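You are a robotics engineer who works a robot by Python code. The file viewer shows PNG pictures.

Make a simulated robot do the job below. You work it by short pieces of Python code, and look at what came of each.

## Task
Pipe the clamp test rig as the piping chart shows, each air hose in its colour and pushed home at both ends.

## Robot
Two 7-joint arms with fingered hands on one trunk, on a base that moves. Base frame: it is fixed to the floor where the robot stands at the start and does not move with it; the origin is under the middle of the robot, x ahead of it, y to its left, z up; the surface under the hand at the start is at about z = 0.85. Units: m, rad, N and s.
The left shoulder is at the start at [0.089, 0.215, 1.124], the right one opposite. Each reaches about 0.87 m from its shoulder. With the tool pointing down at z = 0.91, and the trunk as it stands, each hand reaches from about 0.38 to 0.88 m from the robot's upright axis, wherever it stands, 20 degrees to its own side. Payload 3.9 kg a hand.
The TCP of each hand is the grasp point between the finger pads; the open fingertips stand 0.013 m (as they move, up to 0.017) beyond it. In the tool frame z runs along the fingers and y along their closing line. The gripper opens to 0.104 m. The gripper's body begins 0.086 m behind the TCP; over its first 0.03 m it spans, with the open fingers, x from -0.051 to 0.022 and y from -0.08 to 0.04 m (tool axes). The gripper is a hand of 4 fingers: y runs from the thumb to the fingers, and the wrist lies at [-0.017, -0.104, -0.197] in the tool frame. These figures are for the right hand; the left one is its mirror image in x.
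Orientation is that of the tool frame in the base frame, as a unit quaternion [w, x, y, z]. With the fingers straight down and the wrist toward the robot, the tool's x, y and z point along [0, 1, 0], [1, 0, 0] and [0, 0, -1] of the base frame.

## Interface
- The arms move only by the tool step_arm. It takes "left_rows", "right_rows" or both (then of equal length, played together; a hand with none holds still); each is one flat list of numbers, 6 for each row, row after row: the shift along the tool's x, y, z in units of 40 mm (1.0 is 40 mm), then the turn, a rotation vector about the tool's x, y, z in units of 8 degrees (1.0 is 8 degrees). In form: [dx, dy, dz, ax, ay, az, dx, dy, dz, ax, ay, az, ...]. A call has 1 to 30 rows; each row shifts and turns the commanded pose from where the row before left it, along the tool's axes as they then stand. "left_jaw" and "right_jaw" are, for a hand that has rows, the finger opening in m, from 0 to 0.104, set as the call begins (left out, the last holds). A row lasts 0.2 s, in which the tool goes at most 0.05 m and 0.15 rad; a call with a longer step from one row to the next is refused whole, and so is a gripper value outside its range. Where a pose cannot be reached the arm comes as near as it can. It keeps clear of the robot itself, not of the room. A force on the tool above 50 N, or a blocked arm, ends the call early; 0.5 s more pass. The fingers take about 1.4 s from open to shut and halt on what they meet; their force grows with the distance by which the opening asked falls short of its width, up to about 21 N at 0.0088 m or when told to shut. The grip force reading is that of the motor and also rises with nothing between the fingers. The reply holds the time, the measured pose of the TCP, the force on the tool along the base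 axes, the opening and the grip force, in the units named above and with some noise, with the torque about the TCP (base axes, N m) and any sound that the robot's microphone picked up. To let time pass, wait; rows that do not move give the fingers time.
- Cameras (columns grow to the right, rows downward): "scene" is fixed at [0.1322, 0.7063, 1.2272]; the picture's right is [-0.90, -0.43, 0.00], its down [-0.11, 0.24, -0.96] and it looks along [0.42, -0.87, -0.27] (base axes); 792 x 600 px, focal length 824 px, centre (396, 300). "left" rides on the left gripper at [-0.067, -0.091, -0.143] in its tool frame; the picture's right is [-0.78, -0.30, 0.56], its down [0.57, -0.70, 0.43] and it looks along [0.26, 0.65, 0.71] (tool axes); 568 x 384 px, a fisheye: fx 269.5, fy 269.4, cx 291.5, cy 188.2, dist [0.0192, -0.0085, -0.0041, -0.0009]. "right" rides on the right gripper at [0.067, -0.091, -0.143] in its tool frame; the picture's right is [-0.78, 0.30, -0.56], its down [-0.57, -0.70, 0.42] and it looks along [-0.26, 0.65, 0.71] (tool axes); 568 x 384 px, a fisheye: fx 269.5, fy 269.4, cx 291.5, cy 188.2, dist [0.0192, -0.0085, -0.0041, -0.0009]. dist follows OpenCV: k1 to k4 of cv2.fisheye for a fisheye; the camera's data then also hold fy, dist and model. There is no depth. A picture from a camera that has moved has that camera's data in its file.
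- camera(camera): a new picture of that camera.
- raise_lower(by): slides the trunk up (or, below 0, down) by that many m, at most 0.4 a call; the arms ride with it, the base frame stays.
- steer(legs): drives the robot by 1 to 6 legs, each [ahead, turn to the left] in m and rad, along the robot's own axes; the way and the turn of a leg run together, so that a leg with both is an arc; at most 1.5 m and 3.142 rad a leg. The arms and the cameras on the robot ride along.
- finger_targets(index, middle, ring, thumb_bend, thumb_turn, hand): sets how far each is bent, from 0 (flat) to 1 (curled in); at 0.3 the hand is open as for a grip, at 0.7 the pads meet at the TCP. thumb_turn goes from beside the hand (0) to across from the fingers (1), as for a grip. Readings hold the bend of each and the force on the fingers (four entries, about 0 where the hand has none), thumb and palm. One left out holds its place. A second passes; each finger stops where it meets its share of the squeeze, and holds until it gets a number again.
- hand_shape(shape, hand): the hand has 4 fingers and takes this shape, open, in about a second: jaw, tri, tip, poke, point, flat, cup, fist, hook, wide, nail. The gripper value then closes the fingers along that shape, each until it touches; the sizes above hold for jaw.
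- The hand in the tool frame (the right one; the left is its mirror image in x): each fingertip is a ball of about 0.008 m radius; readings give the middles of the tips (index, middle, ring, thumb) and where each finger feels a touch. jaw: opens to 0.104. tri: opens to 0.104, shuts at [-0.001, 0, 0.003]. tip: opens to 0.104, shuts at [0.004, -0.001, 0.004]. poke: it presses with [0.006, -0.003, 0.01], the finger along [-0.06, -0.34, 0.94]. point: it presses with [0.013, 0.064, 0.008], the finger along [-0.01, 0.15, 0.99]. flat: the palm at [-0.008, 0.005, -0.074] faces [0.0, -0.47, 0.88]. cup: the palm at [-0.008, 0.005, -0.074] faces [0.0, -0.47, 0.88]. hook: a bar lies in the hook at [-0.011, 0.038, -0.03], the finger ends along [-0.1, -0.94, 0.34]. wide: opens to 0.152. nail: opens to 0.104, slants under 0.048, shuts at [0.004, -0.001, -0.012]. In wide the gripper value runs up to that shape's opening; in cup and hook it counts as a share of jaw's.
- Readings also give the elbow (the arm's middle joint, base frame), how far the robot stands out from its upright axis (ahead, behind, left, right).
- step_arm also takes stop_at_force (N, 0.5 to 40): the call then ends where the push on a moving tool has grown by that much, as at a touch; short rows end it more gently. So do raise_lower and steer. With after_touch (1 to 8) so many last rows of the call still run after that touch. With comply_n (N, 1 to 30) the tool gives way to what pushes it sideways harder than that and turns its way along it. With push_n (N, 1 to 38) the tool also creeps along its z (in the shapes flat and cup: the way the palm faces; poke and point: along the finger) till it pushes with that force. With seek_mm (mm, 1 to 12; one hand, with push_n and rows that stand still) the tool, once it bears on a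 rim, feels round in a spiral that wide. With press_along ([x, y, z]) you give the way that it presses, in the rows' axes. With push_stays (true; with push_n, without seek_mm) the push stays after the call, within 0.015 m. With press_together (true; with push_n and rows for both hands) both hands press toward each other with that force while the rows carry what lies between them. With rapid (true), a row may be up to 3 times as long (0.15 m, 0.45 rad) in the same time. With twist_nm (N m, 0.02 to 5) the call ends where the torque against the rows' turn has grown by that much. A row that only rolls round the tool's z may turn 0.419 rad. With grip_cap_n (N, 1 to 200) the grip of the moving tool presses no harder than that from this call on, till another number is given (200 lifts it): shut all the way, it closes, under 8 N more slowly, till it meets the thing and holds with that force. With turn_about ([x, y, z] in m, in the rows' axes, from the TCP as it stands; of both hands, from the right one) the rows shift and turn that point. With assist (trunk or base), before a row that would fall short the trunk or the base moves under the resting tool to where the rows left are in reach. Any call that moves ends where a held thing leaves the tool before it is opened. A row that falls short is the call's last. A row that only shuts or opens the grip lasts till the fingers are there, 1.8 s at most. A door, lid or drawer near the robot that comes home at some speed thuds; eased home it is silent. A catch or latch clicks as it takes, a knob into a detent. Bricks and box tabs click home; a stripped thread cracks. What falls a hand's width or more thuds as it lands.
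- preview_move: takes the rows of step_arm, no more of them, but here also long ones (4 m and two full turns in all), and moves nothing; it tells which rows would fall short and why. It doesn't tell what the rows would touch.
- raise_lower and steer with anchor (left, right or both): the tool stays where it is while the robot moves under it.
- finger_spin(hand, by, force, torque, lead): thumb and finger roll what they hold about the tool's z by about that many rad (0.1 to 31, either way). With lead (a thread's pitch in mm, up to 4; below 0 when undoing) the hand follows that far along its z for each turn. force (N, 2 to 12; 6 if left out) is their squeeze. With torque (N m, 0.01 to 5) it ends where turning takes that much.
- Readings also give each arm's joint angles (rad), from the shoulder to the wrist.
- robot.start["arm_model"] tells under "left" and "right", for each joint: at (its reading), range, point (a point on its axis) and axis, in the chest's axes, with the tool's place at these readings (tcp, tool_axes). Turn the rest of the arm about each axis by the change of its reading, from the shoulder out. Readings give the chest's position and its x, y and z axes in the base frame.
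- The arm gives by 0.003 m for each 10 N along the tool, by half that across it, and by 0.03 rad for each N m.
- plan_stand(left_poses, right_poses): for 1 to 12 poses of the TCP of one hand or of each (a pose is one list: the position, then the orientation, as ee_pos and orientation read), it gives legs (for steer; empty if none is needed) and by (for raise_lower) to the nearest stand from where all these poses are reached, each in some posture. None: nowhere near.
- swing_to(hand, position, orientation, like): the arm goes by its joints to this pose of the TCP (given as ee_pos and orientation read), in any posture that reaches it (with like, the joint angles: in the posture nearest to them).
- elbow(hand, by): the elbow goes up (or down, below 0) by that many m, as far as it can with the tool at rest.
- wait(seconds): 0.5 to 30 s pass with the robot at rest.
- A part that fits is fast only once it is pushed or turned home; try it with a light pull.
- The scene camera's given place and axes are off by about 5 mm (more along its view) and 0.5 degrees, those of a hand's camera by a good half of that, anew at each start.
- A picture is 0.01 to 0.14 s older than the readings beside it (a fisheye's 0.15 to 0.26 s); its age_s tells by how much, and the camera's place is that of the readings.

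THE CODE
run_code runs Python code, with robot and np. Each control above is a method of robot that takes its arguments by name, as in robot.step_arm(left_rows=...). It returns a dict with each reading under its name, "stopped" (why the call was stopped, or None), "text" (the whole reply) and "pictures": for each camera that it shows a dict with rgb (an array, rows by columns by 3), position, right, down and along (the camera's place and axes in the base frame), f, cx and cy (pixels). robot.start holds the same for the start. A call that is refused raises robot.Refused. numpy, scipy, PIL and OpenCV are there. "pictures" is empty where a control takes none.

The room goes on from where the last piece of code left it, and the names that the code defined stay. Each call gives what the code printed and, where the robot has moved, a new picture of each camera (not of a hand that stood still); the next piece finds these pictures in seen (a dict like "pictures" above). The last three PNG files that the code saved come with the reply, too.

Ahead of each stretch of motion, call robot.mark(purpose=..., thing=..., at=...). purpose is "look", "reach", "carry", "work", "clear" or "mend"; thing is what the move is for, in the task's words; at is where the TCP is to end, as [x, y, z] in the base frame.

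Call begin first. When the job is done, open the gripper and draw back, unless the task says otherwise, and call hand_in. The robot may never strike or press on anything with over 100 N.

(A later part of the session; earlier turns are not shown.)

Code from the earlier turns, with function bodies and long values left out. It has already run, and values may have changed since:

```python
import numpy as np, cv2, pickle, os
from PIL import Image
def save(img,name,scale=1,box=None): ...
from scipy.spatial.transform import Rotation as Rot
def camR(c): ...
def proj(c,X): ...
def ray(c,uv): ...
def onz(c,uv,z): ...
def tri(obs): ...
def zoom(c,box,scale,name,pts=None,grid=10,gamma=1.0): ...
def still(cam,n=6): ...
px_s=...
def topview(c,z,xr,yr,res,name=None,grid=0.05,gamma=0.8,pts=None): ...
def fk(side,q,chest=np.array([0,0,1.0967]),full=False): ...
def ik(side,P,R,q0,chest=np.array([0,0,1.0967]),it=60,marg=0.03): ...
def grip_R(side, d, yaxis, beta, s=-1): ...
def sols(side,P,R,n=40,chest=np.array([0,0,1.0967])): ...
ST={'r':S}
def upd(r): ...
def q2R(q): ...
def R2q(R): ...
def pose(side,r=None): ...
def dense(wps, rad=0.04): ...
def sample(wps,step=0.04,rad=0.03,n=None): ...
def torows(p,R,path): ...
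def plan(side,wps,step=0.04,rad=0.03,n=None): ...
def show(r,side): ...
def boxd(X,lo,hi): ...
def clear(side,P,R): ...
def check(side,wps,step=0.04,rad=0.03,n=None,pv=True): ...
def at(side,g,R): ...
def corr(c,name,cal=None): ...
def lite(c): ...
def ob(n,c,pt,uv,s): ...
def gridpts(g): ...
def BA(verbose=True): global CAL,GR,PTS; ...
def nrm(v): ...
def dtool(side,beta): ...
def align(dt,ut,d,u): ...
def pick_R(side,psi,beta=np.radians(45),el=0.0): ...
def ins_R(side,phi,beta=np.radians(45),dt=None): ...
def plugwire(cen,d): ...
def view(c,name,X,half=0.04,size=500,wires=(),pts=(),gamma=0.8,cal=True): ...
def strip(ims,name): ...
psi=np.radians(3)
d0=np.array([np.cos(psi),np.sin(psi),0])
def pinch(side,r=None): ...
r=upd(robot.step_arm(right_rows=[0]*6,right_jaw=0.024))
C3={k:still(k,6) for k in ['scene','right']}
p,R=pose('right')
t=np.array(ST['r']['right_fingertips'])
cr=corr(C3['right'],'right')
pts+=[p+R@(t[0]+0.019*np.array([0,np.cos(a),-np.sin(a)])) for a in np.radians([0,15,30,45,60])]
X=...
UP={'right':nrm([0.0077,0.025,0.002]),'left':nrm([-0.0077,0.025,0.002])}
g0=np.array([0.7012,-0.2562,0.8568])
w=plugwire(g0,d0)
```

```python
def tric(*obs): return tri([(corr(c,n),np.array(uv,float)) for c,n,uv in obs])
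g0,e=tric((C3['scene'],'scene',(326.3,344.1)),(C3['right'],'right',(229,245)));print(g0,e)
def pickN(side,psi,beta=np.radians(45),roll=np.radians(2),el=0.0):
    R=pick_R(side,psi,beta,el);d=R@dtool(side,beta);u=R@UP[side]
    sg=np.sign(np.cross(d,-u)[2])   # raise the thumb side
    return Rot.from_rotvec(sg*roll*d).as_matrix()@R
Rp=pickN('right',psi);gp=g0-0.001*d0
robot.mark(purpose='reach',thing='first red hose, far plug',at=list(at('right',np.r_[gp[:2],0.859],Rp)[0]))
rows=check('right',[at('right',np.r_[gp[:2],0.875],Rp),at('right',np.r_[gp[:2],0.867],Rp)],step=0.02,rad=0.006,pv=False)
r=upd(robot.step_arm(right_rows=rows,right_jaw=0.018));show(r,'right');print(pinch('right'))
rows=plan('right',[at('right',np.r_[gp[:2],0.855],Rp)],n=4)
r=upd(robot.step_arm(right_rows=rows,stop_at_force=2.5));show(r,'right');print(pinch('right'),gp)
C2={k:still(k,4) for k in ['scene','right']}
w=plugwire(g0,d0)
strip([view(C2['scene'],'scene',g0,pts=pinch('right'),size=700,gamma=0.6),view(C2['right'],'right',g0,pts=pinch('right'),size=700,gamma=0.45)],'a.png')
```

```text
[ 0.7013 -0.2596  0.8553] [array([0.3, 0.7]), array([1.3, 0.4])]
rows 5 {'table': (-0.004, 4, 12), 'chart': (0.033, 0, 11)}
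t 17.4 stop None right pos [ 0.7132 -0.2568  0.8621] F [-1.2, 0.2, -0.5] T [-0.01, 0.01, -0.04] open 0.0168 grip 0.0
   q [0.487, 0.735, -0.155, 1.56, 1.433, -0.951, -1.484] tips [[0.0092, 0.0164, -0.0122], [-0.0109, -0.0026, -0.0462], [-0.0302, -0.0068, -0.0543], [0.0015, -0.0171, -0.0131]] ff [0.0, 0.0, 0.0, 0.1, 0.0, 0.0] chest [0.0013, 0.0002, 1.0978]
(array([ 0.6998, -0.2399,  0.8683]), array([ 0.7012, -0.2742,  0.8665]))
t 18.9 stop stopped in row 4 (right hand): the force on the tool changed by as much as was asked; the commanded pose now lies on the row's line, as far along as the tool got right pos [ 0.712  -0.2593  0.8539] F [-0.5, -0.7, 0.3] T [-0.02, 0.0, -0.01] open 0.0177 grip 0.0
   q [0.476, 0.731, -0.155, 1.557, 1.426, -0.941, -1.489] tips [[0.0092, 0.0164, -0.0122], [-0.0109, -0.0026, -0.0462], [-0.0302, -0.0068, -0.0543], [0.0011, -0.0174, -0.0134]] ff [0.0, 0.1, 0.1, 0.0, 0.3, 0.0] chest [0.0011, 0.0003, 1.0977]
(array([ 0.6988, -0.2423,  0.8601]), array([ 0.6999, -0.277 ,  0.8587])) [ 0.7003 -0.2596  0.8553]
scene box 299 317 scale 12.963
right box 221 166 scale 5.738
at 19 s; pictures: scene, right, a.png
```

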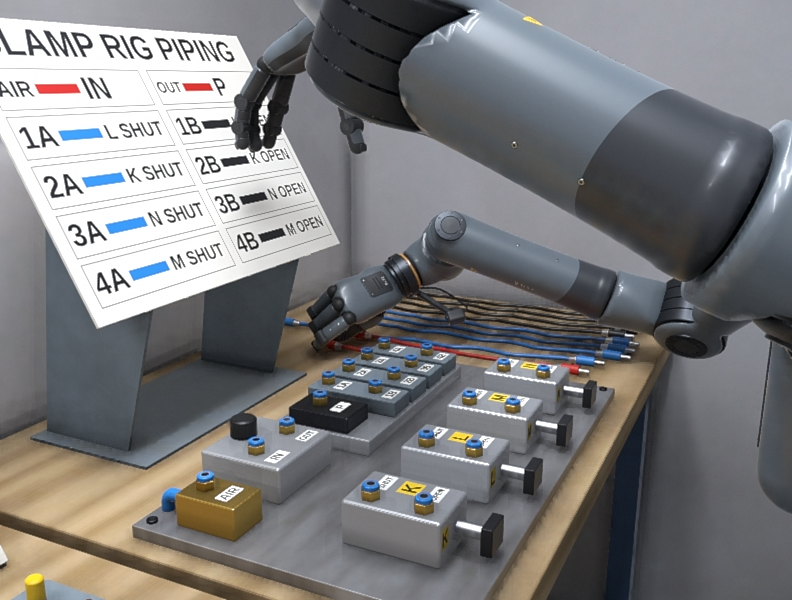

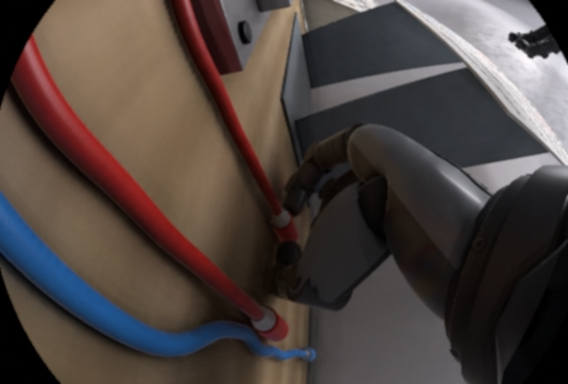

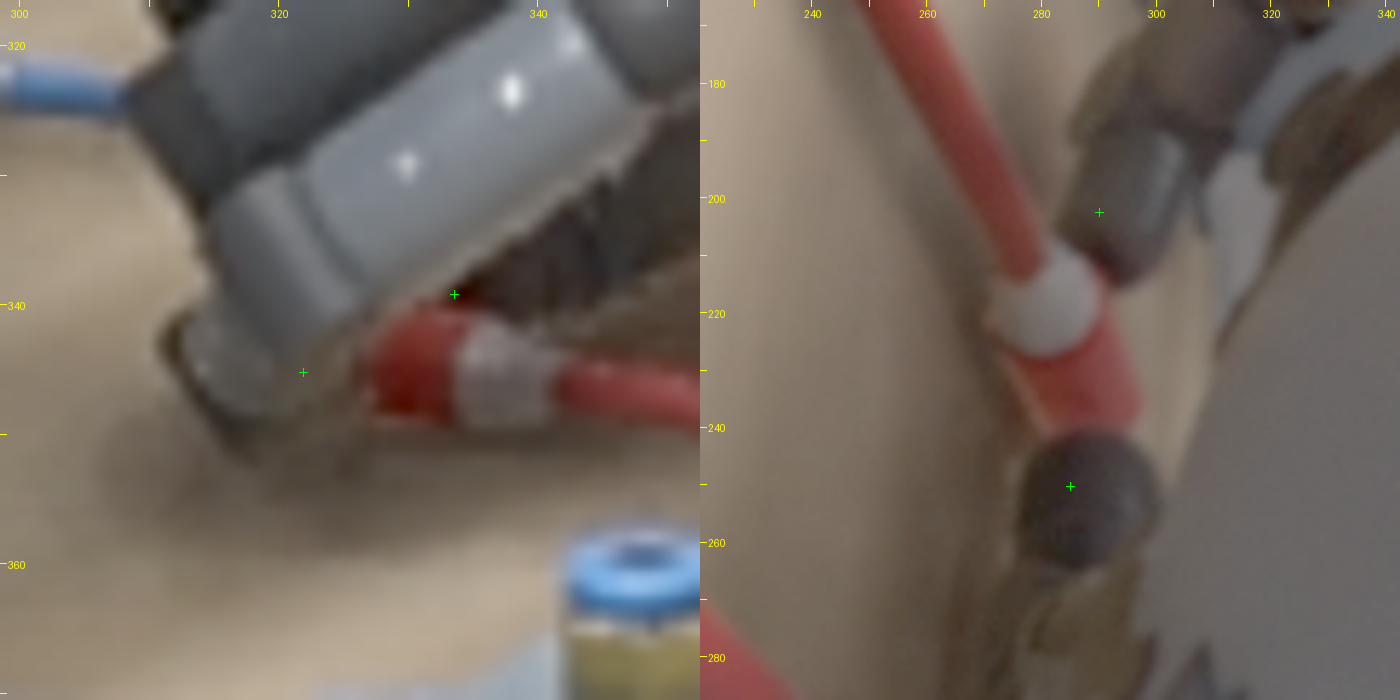

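```python
p,R=pose('right');dn=[float(v) for v in R.T@np.array([0,0,-1.])]
r=upd(robot.step_arm(right_rows=[0]*12,right_jaw=0.0,grip_cap_n=5,push_n=3,press_along=dn));show(r,'right');print(pinch('right'))
C2={k:still(k,4) for k in ['right']}
im1=view(C2['right'],'right',g0,pts=pinch('right'),size=700,gamma=0.45,half=0.03)
p,R=pose('right')
robot.mark(purpose='carry',thing='first red hose',at=[0.58,-0.28,1.02])
r=upd(robot.step_arm(right_rows=plan('right',[(p+[-0.003,0,0.022],R)],n=3)));show(r,'right');print(pinch('right'))
C3={k:still(k,4) for k in ['scene','right']}
X=np.mean(pinch('right'),0)
strip([im1,view(C3['right'],'right',X,pts=pinch('right'),size=700,gamma=0.45,half=0.03)],'a.png')
view(C3['scene'],'scene',X,pts=pinch('right'),size=700,gamma=0.6).save('b.png')
```

```text
t 20.6 stop None right pos [ 0.7115 -0.2589  0.8546] F [0.3, 0.0, 4.8] T [0.0, 0.06, -0.01] open 0.0075 grip 5.3
   q [0.475, 0.728, -0.155, 1.557, 1.428, -0.937, -1.491] tips [[0.0077, 0.0094, -0.0123], [-0.0111, -0.0032, -0.0548], [-0.03, -0.0064, -0.0626], [-0.0005, -0.014, -0.0133]] ff [7.0, 0.0, 0.0, 0.1, 4.8, 0.1] chest [0.0008, 0.0004, 1.0978]
(array([ 0.6985, -0.249 ,  0.8602]), array([ 0.701 , -0.2737,  0.8612]))
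right box 238 184 scale 7.778
t 21.6 stop None right pos [ 0.71   -0.2595  0.8738] F [-0.4, 0.2, 0.6] T [0.01, -0.04, 0.01] open 0.0069 grip 5.0
   q [0.482, 0.75, -0.147, 1.595, 1.419, -0.958, -1.442] tips [[0.008, 0.0096, -0.0108], [-0.0111, -0.0032, -0.0548], [-0.03, -0.0064, -0.0626], [-0.0005, -0.014, -0.0133]] ff [3.9, 0.0, 0.0, 0.1, 3.7, 0.1] chest [0.0014, 0.0002, 1.0978]
(array([ 0.6978, -0.2492,  0.8783]), array([ 0.6995, -0.2743,  0.8804]))
right box 246 185 scale 7.609
scene box 300 300 scale 12.5
at 22 s; pictures: scene, right, a.png, b.png
```

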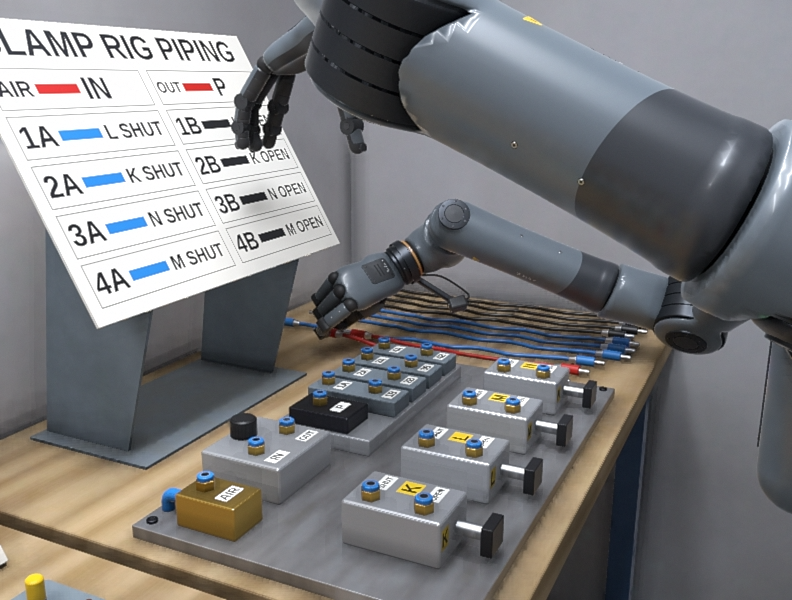

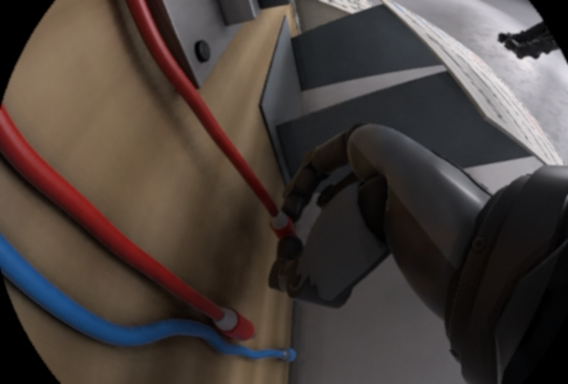

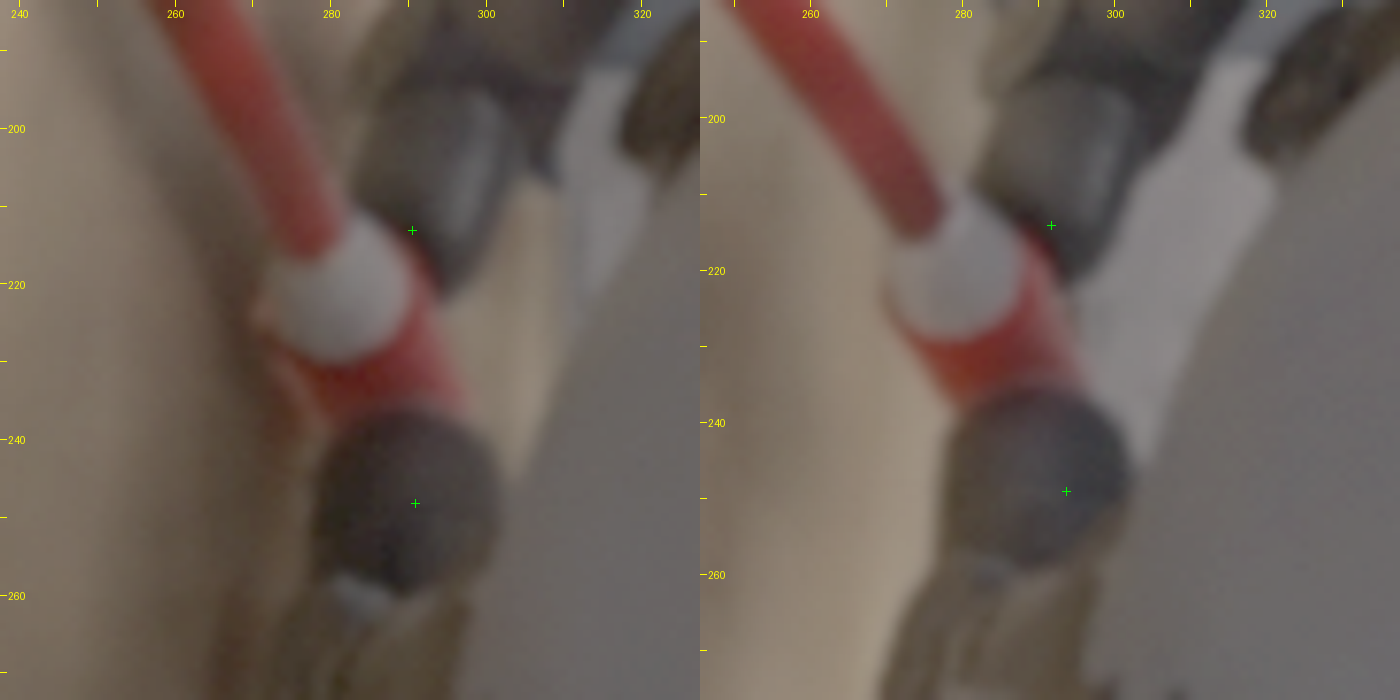

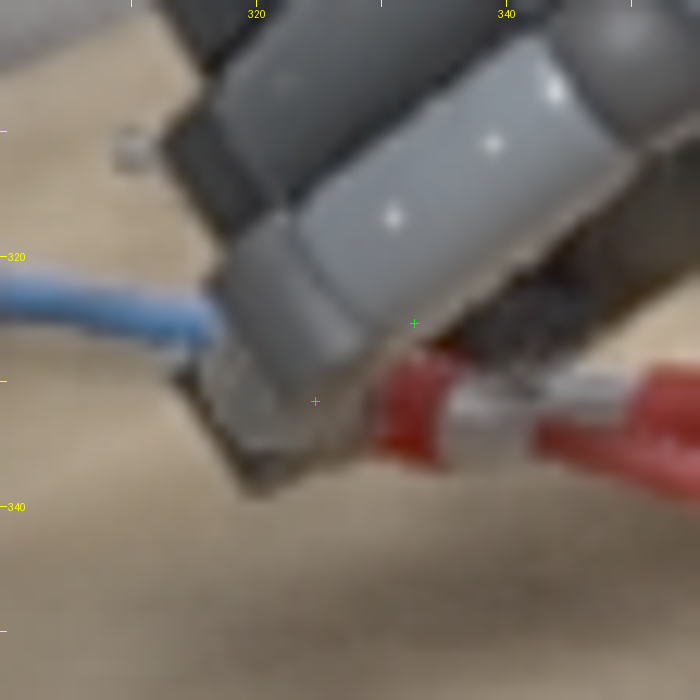

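```python
p,R=pose('right')
r=upd(robot.step_arm(right_rows=plan('right',[(p+[-0.02,-0.005,0.02],R)],n=5),right_jaw=0.0,grip_cap_n=200));show(r,'right');print(pinch('right'))
C4={k:still(k,4) for k in ['scene','right']}
X=np.mean(pinch('right'),0)
strip([view(C4['scene'],'scene',X,pts=pinch('right'),size=700,gamma=0.6),view(C4['right'],'right',X,pts=pinch('right'),size=700,gamma=0.45,half=0.03)],'a.png')
```

```text
t 23.0 stop None right pos [ 0.6893 -0.2639  0.894 ] F [-0.7, -0.4, 0.4] T [0.01, 0.01, -0.01] open 0.0066 grip 9.8
   q [0.429, 0.794, -0.105, 1.698, 1.424, -0.981, -1.381] tips [[0.008, 0.0096, -0.0108], [-0.0111, -0.0018, -0.0575], [-0.0298, -0.0038, -0.0641], [-0.0013, -0.0131, -0.0131]] ff [8.6, 0.0, 0.0, 0.0, 8.4, 0.1] chest [0.0012, 0.0002, 1.0978]
(array([ 0.6771, -0.2536,  0.8985]), array([ 0.6796, -0.278 ,  0.9012]))
scene box 314 287 scale 12.5
right box 244 181 scale 7.609
at 24 s; pictures: scene, right, a.png
```

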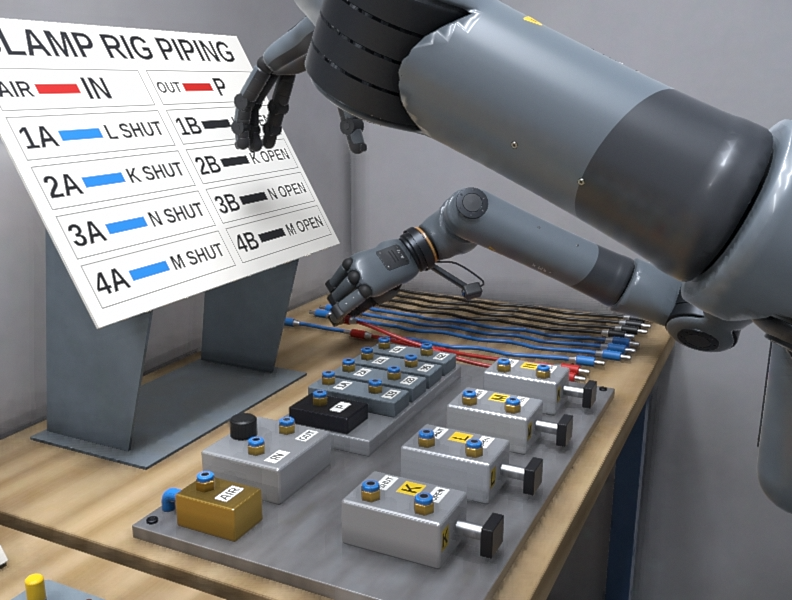

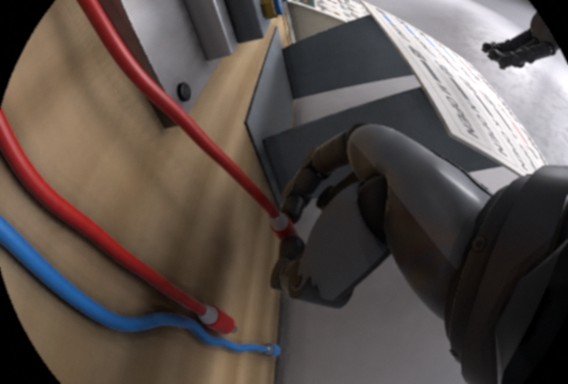

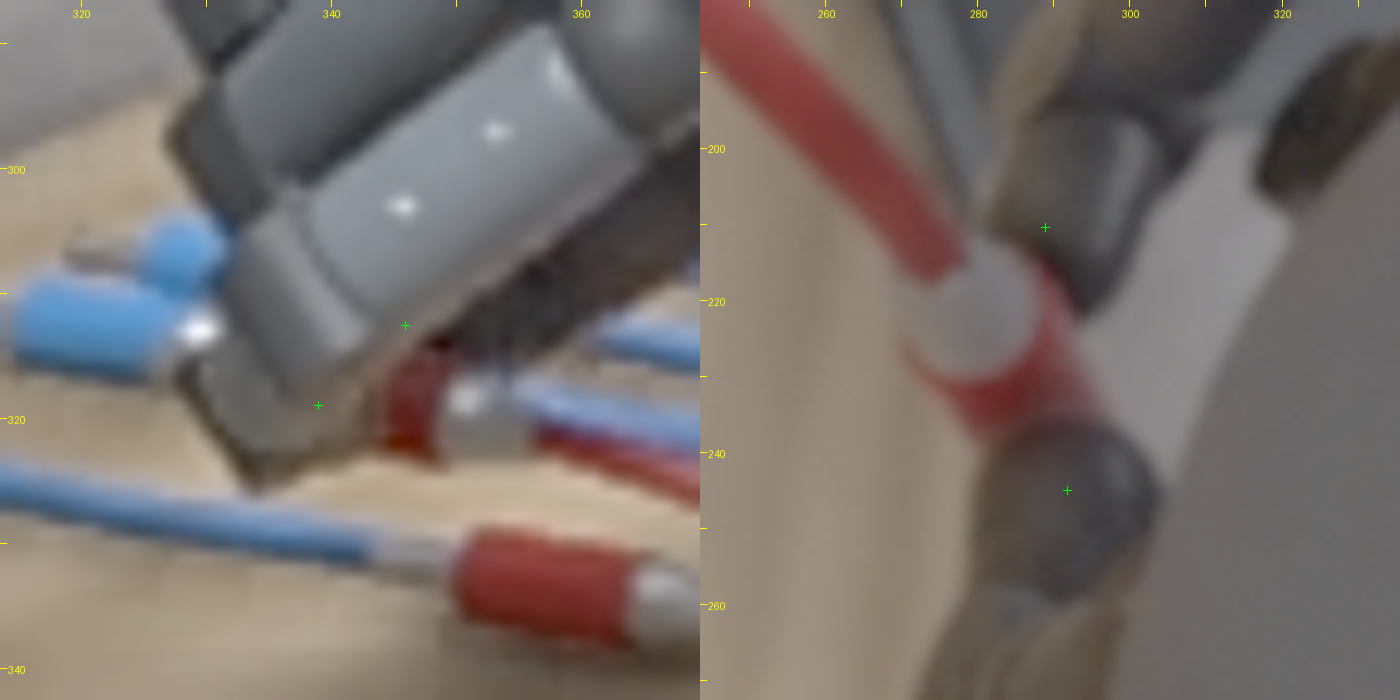

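```python
HS=np.array([[0.008,0.011,-0.012,.008],[0.009,0.03,-0.018,.009],[0.01,0.04,-0.043,.01],[0.012,0.024,-0.088,.012],
 [-0.011,0.034,-0.042,.01],[-0.011,0.008,-0.039,.009],[-0.011,-0.002,-0.055,.008],[-0.011,0.024,-0.09,.012],
 [-0.033,0.028,-0.045,.01],[-0.031,0.004,-0.045,.009],[-0.03,-0.005,-0.062,.008],[-0.038,0.018,-0.088,.012],
 [0.0,-0.014,-0.013,.008],[0.0,-0.037,-0.021,.0105],[0.0,-0.045,-0.052,.015],[0.0,-0.05,-0.09,.024],
 [-0.03,-0.01,-0.105,.022],[0.0,-0.01,-0.105,.022],[-0.017,-0.045,-0.125,.035],[-0.017,-0.072,-0.155,.04],[-0.017,-0.104,-0.197,.047],
 [0.067,-0.091,-0.143,.012],[0.072,-0.104,-0.157,.016]])
Rm=pickN('right',np.radians(-30),el=np.radians(-35),roll=0)
robot.mark(purpose='carry',thing='first red hose',at=[0.56,-0.28,1.15])
rows=check('right',[at('right',(0.56,-0.28,0.96),Rm)],step=0.03)
r=upd(robot.step_arm(right_rows=rows));show(r,'right')
C5={k:still(k,3) for k in ['scene','right']}
if not r['stopped']:
    r=upd(robot.raise_lower(by=0.19));show(r,'right');print(r['left_ee_pos'],r['left_force'])
C6={k:still(k,3) for k in ['scene','right','left']}
zoom(C5['scene'],(350,150,700,420),4,'a.png')
```

```text
rows 12 {'table': (0.043, 0, 13), 'chart': (0.041, 0, 11)}
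every row is in reach
right fingertips at the last pose, as now bent (base frame): [[0.566, -0.269, 0.96], [0.561, -0.29, 1.006], [0.571, -0.305, 1.016], [0.555, -0.291, 0.961]]
t 26.2 stop None right pos [ 0.5642 -0.2821  0.95  ] F [-0.6, -0.2, 0.1] T [0.02, -0.03, 0.03] open 0.0058 grip 9.4
   q [0.312, 0.99, 0.014, 2.112, 1.21, -1.351, -0.187] tips [[0.0084, 0.0088, -0.0117], [-0.0111, -0.0018, -0.0575], [-0.0298, -0.0038, -0.0641], [0.0003, -0.014, -0.0131]] ff [8.6, 0.0, 0.0, 0.1, 9.0, 0.0] chest [0.0012, 0.0003, 1.0978]
t 29.8 stop None right pos [ 0.5643 -0.2814  1.138 ] F [-0.6, -0.6, -0.4] T [-0.06, -0.02, 0.03] open 0.006 grip 9.2
   q [0.316, 0.986, 0.016, 2.11, 1.211, -1.356, -0.188] tips [[0.0084, 0.0088, -0.0117], [-0.0111, -0.0018, -0.0575], [-0.0298, -0.0038, -0.0641], [0.001, -0.0144, -0.0127]] ff [8.8, 0.1, 0.0, 0.0, 9.8, 0.0] chest [0.0014, 0.0001, 1.2862]
[0.6057, -0.0614, 1.3452] [-0.2, 0.0, -0.6]
at 31 s; pictures: scene, right, left, a.png
```

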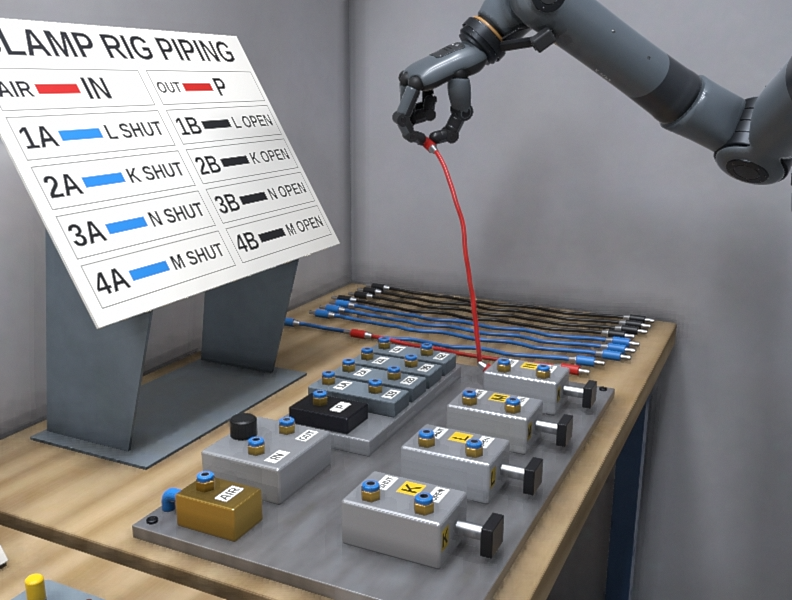

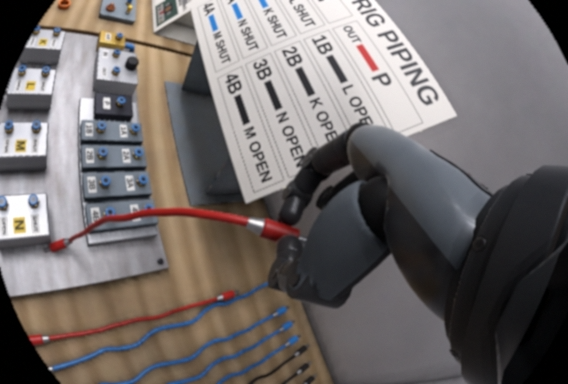

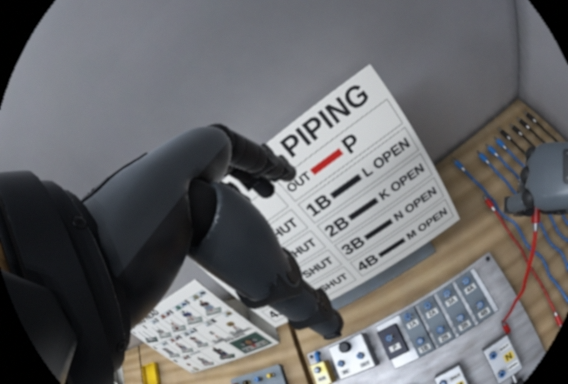

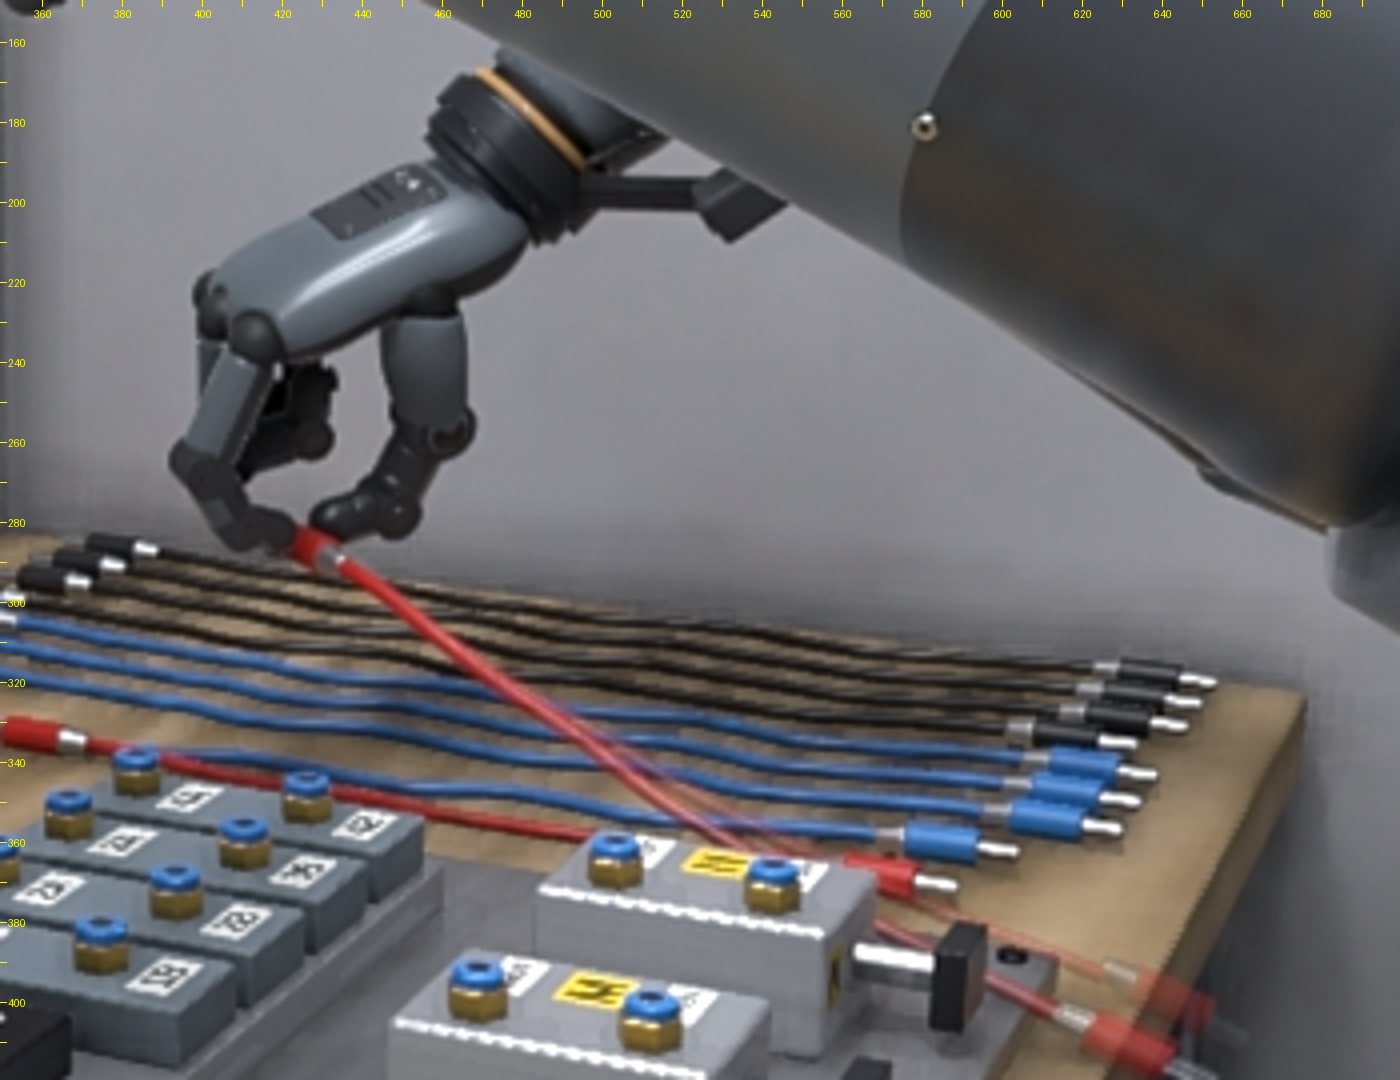

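```python
X=np.mean(pinch('right'),0);p,R=pose('right')
tp=p+np.array(ST['r']['right_fingertips'])@R.T
strip([view(C6['scene'],'scene',X+[0,0,0.02],pts=tp,size=750,gamma=0.5,half=0.065),view(C6['right'],'right',X,pts=tp,size=750,gamma=0.5,half=0.045)],'a.png')
print(ST['r']['right_bend'],R)
```

```text
scene box 379 73 scale 7.653
right box 216 160 scale 5.357
[0.75, 1.0, 1.0, 0.5, 1.0] [[-0.6715  0.7175  0.1853]
 [ 0.7262  0.6869 -0.028 ]
 [-0.1473  0.1157 -0.9823]]
at 31 s; pictures: a.png
```

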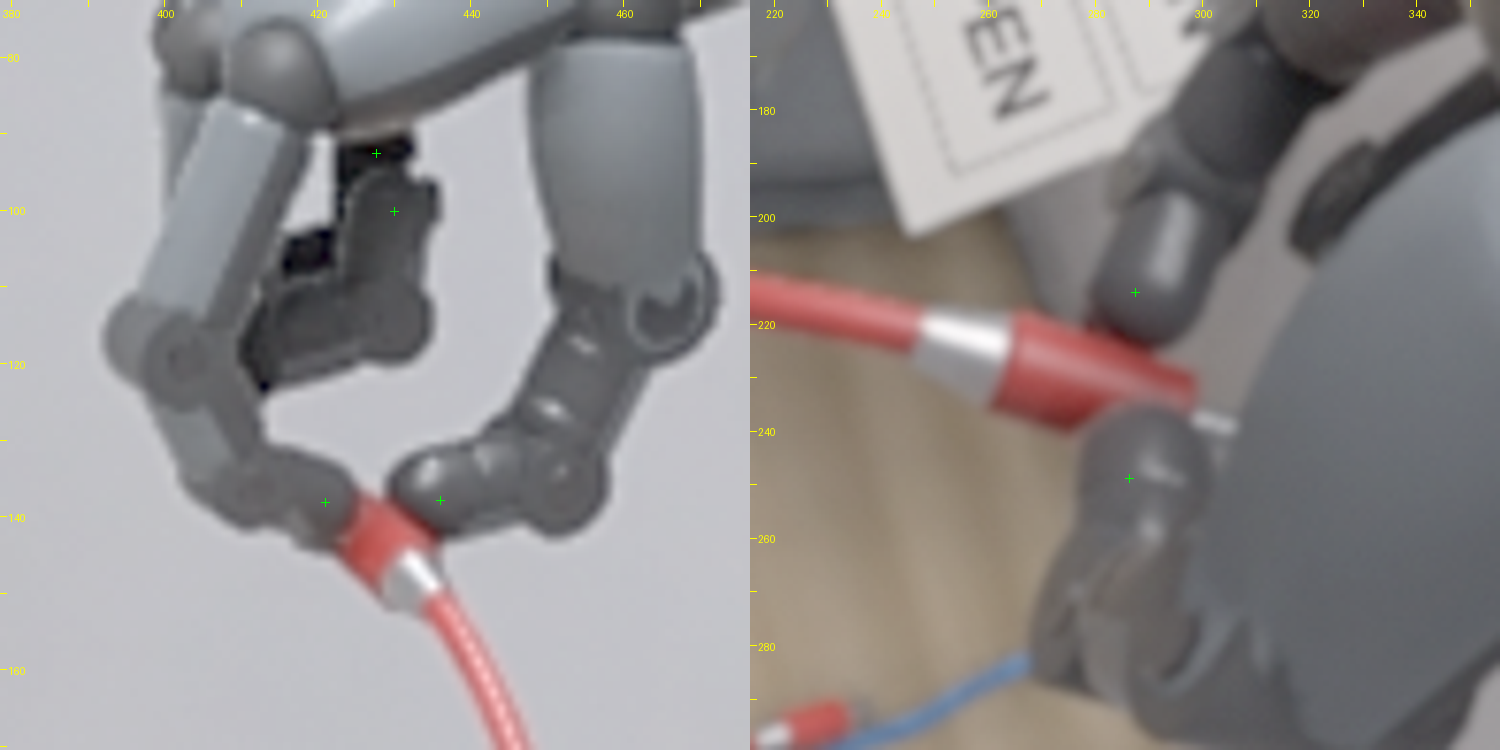

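```python
def vert_R(side,phi,tilt=0.0):
    # tool z down, y at azimuth phi; tilt>0 leans the body to the ring side
    y=np.array([np.cos(phi),np.sin(phi),0]);z=np.array([0,0,-1.]);R=np.c_[np.cross(y,z),y,z]
    return R@Rot.from_rotvec([0,(-tilt if side=='left' else tilt),0]).as_matrix()
def spheres(side,P,R):
    H=HS.copy()
    if side=='left':H[:,0]*=-1
    return P+H[:,:3]@R.T,H[:,3]
def armtrack(side,path):
    q=np.array(ST['r'][side+'_joint angles']);ch=np.array(ST['r']['chest position']);out=[]
    for P,R in path:
        q,ok=ik(side,P,R,q,ch,it=25);_,_,pts,_a=fk(side,q,ch,True);out.append((q.copy(),pts[3],pts[5],ok))
    return out
def body(side,P,R,a):
    X,r=spheres(side,P,R);t=np.linspace(0,1,7)[:,None]
    return np.r_[X,a[1]*(1-t)+a[2]*t],np.r_[r,np.full(7,0.045)]
def check2(L=None,Rr=None,step=0.04,rad=0.03,n=None,pv=True):
    W={'left':L,'right':Rr};paths={}
    for s in W:
        if W[s]: paths[s]=[pose(s)]+[(np.array(a,float),b_) for a,b_ in W[s]]
    n=n or max(len(sample(v,step,rad)) for v in paths.values())
    sp={s:(sample(paths[s],step,rad,n) if s in paths else [pose(s)]*n) for s in W}
    tr={s:armtrack(s,sp[s]) for s in W};dm=[]
    for i in range(n):
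        Xl,rl=body('left',*sp['left'][i],tr['left'][i]);Xr,rr=body('right',*sp['right'][i],tr['right'][i])
        D=np.linalg.norm(Xl[:,None]-Xr[None],axis=2)-rl[:,None]-rr[None];j=np.unravel_index(D.argmin(),D.shape);dm.append((round(float(D.min()),3),i,int(j[0]),int(j[1])))
    print('rows',n,'hand-hand',min(dm))
    kw={}
    for s in paths:
        cs=[clear(s,*a) for a in sp[s]]
        print(' ',s,{k:min((c[k][0],i,c[k][1]) for i,c in enumerate(cs)) for k in cs[0] if min(c[k][0] for c in cs)<0.04},'q',np.round(tr[s][-1][0],2),'ikok',all(a[3] for a in tr[s]))
        kw[s+'_rows']=torows(*pose(s),sp[s])
    if pv: print(robot.preview_move(**kw)['text'].split('\n')[0:-1 if len(kw)==1 else -2])
    return kw
print(vert_R('left',0,np.radians(20)))
pA,RA=pose('right')
RA2=Rot.from_rotvec(np.radians(-25)*(RA@UP['right'])).as_matrix()@RA
print(RA@[1,0,0],RA2@[1,0,0])
RB=vert_R('left',0,np.radians(20))
kw=check2([((0.53,0.15,1.25),vert_R('left',0,np.radians(10))),((0.50,0.12,1.03),RB)],[((0.54,-0.25,1.31),RA2),((0.52,-0.03,1.33),RA2)],step=0.03)
```

```text
[[ 0.      1.      0.    ]
 [ 0.9397  0.     -0.342 ]
 [-0.342   0.     -0.9397]]
[-0.6715  0.7262 -0.1473] [-0.5433  0.6486 -0.5331]
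rows 18 hand-hand (0.185, 13, 22, 3)
  left {} q [ 1.03  1.44 -1.17  2.13 -2.1   0.76 -1.85] ikok True
  right {} q [ 1.24  0.85 -0.66  2.32  0.81 -1.67  0.46] ikok True
['every row is in reach']
at 31 s; pictures: scene
```

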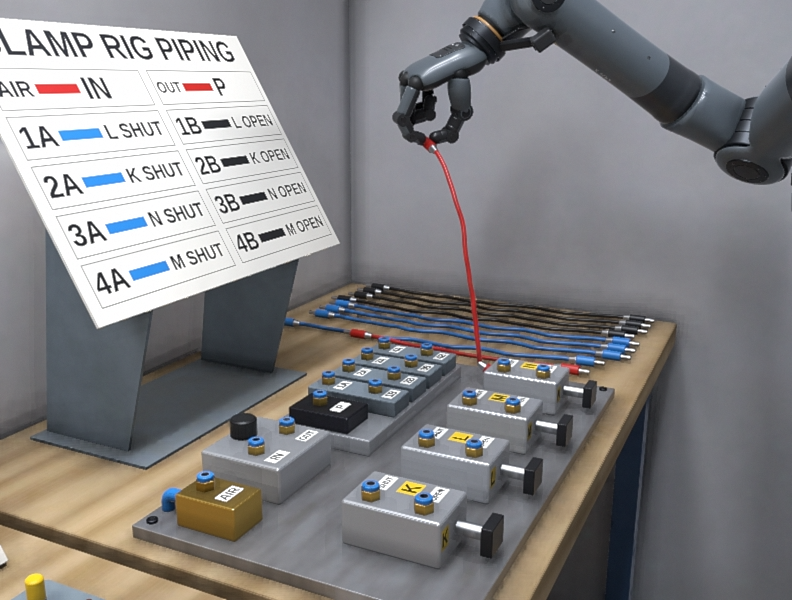

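```python
robot.mark(purpose='reach',thing='first red hose, hanging plug',at=[0.50,0.12,1.03])
r=upd(robot.hand_shape(shape='tri',hand='left'));show(r,'left')
r=upd(robot.step_arm(**kw,left_jaw=0.04));show(r,'left');show(r,'right');print(r['left_elbow'],r['right_elbow'])
for i in range(4):
    c=robot.camera(camera='scene');print(c['t'] if 't' in c else c.keys())
    zoom(c['pictures']['scene'],(230,130,480,400),2,None).save('s%d.jpg'%i)
strip([Image.open('s%d.jpg'%i) for i in range(4)],'a.png')
```

```text
t 32.0 stop None left pos [ 0.6026 -0.0612  1.3474] F [-0.2, 0.1, 0.2] T [-0.05, -0.01, 0.01] open 0.1037 grip 0.1
   q [1.925, 0.621, -1.133, 1.138, -1.808, 1.576, -2.227] tips [[-0.0132, 0.0592, 0.0027], [0.0102, 0.0605, 0.004], [0.0298, -0.0073, -0.0499], [0.0004, -0.0598, 0.0011]] ff [0.0, 0.0, 0.0, 0.1, 0.0, 0.0] chest [0.0008, 0.0006, 1.2869]
t 36.2 stop None left pos [0.4976 0.1207 1.0317] F [0.3, 0.4, -0.4] T [0.0, 0.02, -0.04] open 0.0398 grip 0.1
   q [1.014, 1.442, -1.154, 2.136, -2.101, 0.766, -1.861] tips [[-0.0086, 0.0272, 0.0034], [0.0106, 0.0281, 0.0035], [0.0297, -0.0069, -0.054], [0.0003, -0.0292, 0.0029]] ff [0.0, 0.0, 0.0, 0.0, 0.1, 0.0] chest [0.0005, 0.0006, 1.2878]
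t 36.2 stop None right pos [ 0.5197 -0.031   1.3293] F [-0.4, 0.8, 0.0] T [-0.02, 0.01, 0.0] open 0.0051 grip 9.4
   q [1.23, 0.843, -0.661, 2.321, 0.799, -1.665, 0.454] tips [[0.0082, 0.0094, -0.0112], [-0.0111, -0.0018, -0.0575], [-0.0298, -0.0038, -0.0641], [0.0014, -0.0133, -0.0137]] ff [8.2, 0.0, 0.0, 0.0, 8.9, 0.0] chest [0.0005, 0.0006, 1.2878]
[0.2173, 0.4814, 1.3068] [0.3387, -0.3657, 1.2795]
dict_keys(['stopped', 'text', 'taken', 'pictures'])
dict_keys(['stopped', 'text', 'taken', 'pictures'])
dict_keys(['stopped', 'text', 'taken', 'pictures'])
dict_keys(['stopped', 'text', 'taken', 'pictures'])
at 38 s; pictures: scene, right, left, a.png
```

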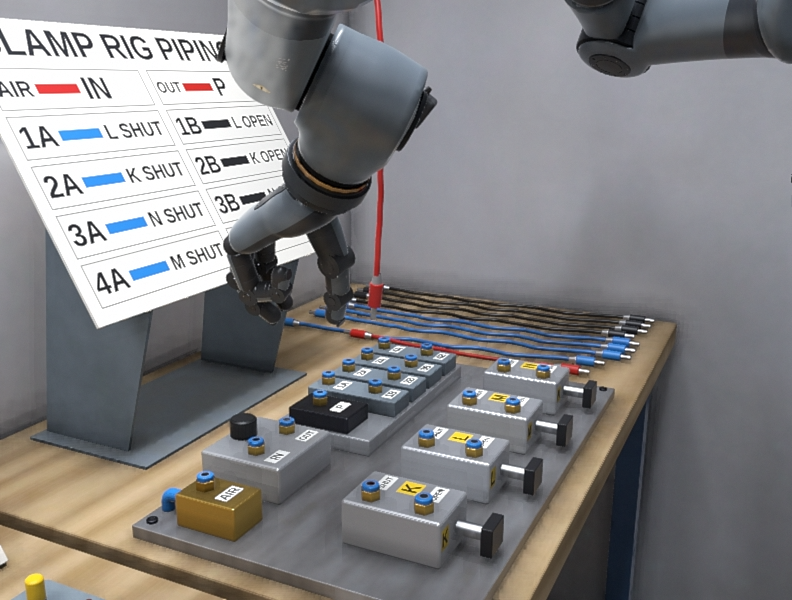

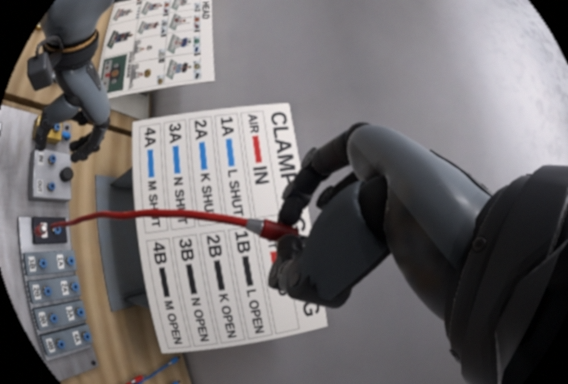

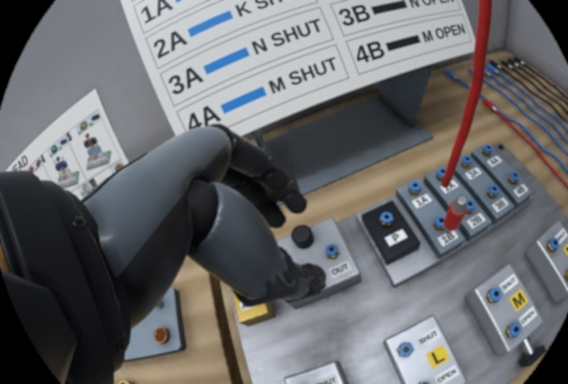

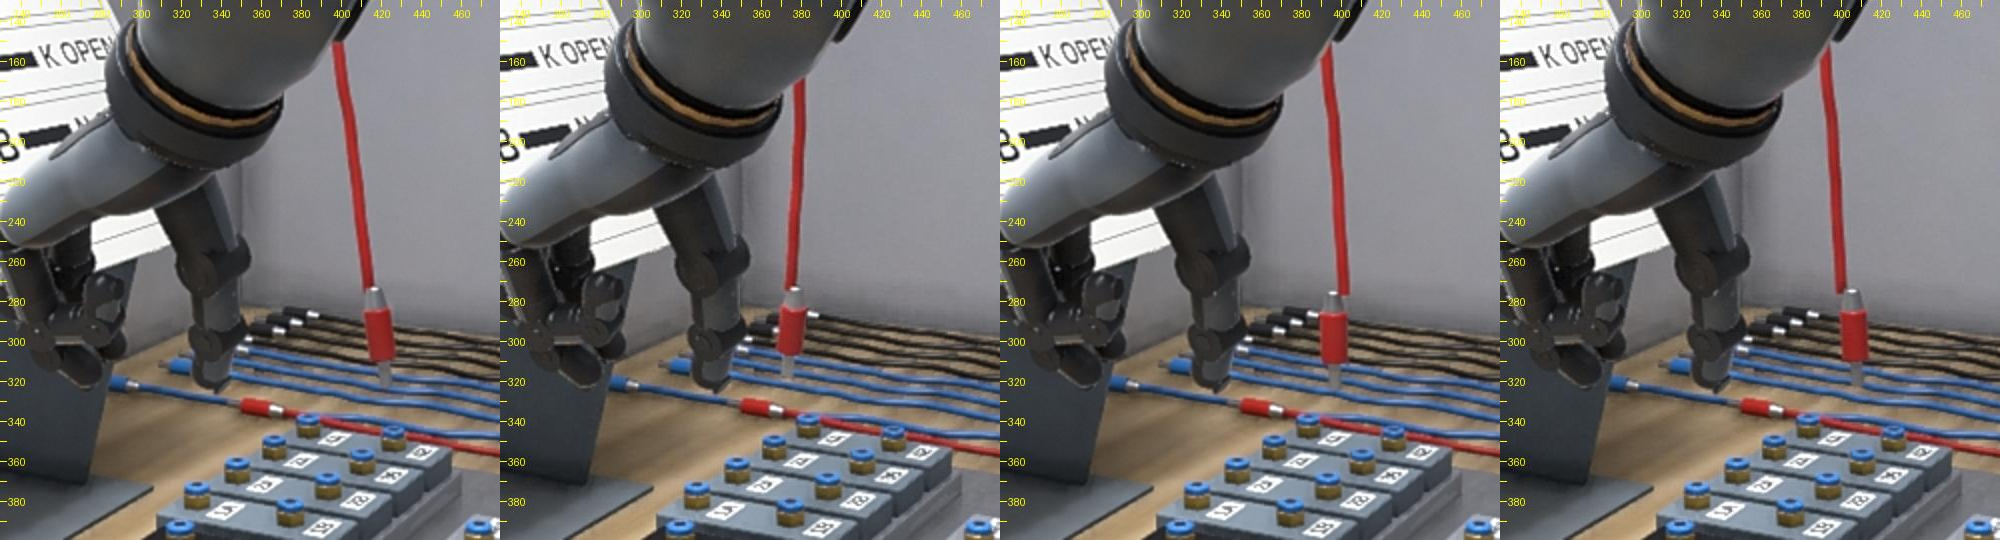

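```python
def redblob(c,box):
    x0,y0,x1,y1=box;im=c['rgb'][y0:y1,x0:x1].astype(float)
    m=((im[...,0]>1.8*im[...,1])&(im[...,0]>1.8*im[...,2])&(im[...,0]>60)).astype(np.uint8)
    m=cv2.morphologyEx(m,cv2.MORPH_OPEN,np.ones((9,9),np.uint8));ys,xs=np.nonzero(m)
    return (xs.mean()+x0,ys.mean()+y0) if len(xs) else None
for i in range(14):
    c=robot.camera(camera='scene');print(c['taken'],redblob(c['pictures']['scene'],(330,260,460,325)))
print(c['text'])
```

```text
(np.float64(406.921568627451), np.float64(297.55555555555554))
 (np.float64(383.21691176470586), np.float64(297.52941176470586))
 (np.float64(399.4967320261438), np.float64(297.1307189542484))
 (np.float64(399.30405405405406), np.float64(298.5506756756757))
 (np.float64(385.9139784946237), np.float64(296.9247311827957))
 (np.float64(398.3133802816901), np.float64(297.73943661971833))
 (np.float64(397.27272727272725), np.float64(297.77272727272725))
 (np.float64(391.0716723549488), np.float64(297.8532423208191))
 (np.float64(395.05743243243245), np.float64(297.9628378378378))
 (np.float64(394.91752577319585), np.float64(297.82474226804123))
 (np.float64(387.05190311418687), np.float64(298.9100346020761))
 (np.float64(386.0735785953177), np.float64(299.3678929765886))
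 (np.float64(394.213768115942), np.float64(298.25))
 (np.float64(386.0729166666667), np.float64(298.93402777777777))
taken
at 45 s; pictures: none, as the robot has not moved
```

```python
cs=[];cl=[]
for i in range(5):
    cs.append(robot.camera(camera='scene')['pictures']['scene']);cl.append(robot.camera(camera='left')['pictures']['left'])
bs=[redblob(c,(330,260,460,325)) for c in cs];print(np.array(bs))
def avg(rs):
    c=dict(rs[-1]);c['rgb']=np.mean([r['rgb'].astype(float) for r in rs],0).round().astype(np.uint8)
    for k in ['position','right','down','along']: c[k]=np.mean([r[k] for r in rs],0)
    return c
C7={'scene':avg(cs),'left':avg(cl)}
zoom(C7['left'],(280,130,568,384),5,'a.png',proj(corr(C7['left'],'left'),np.array([PTS[k] for k in px_s])))
strip([zoom(c,(430,160,500,250),4,None) for c in cl],'b.png')
```

```text
[[390.4835 298.8791]
 [390.4835 298.8791]
 [390.2105 298.6526]
 [390.4835 298.8791]
 [390.4835 298.8791]]
at 47 s; pictures: a.png, b.png
```

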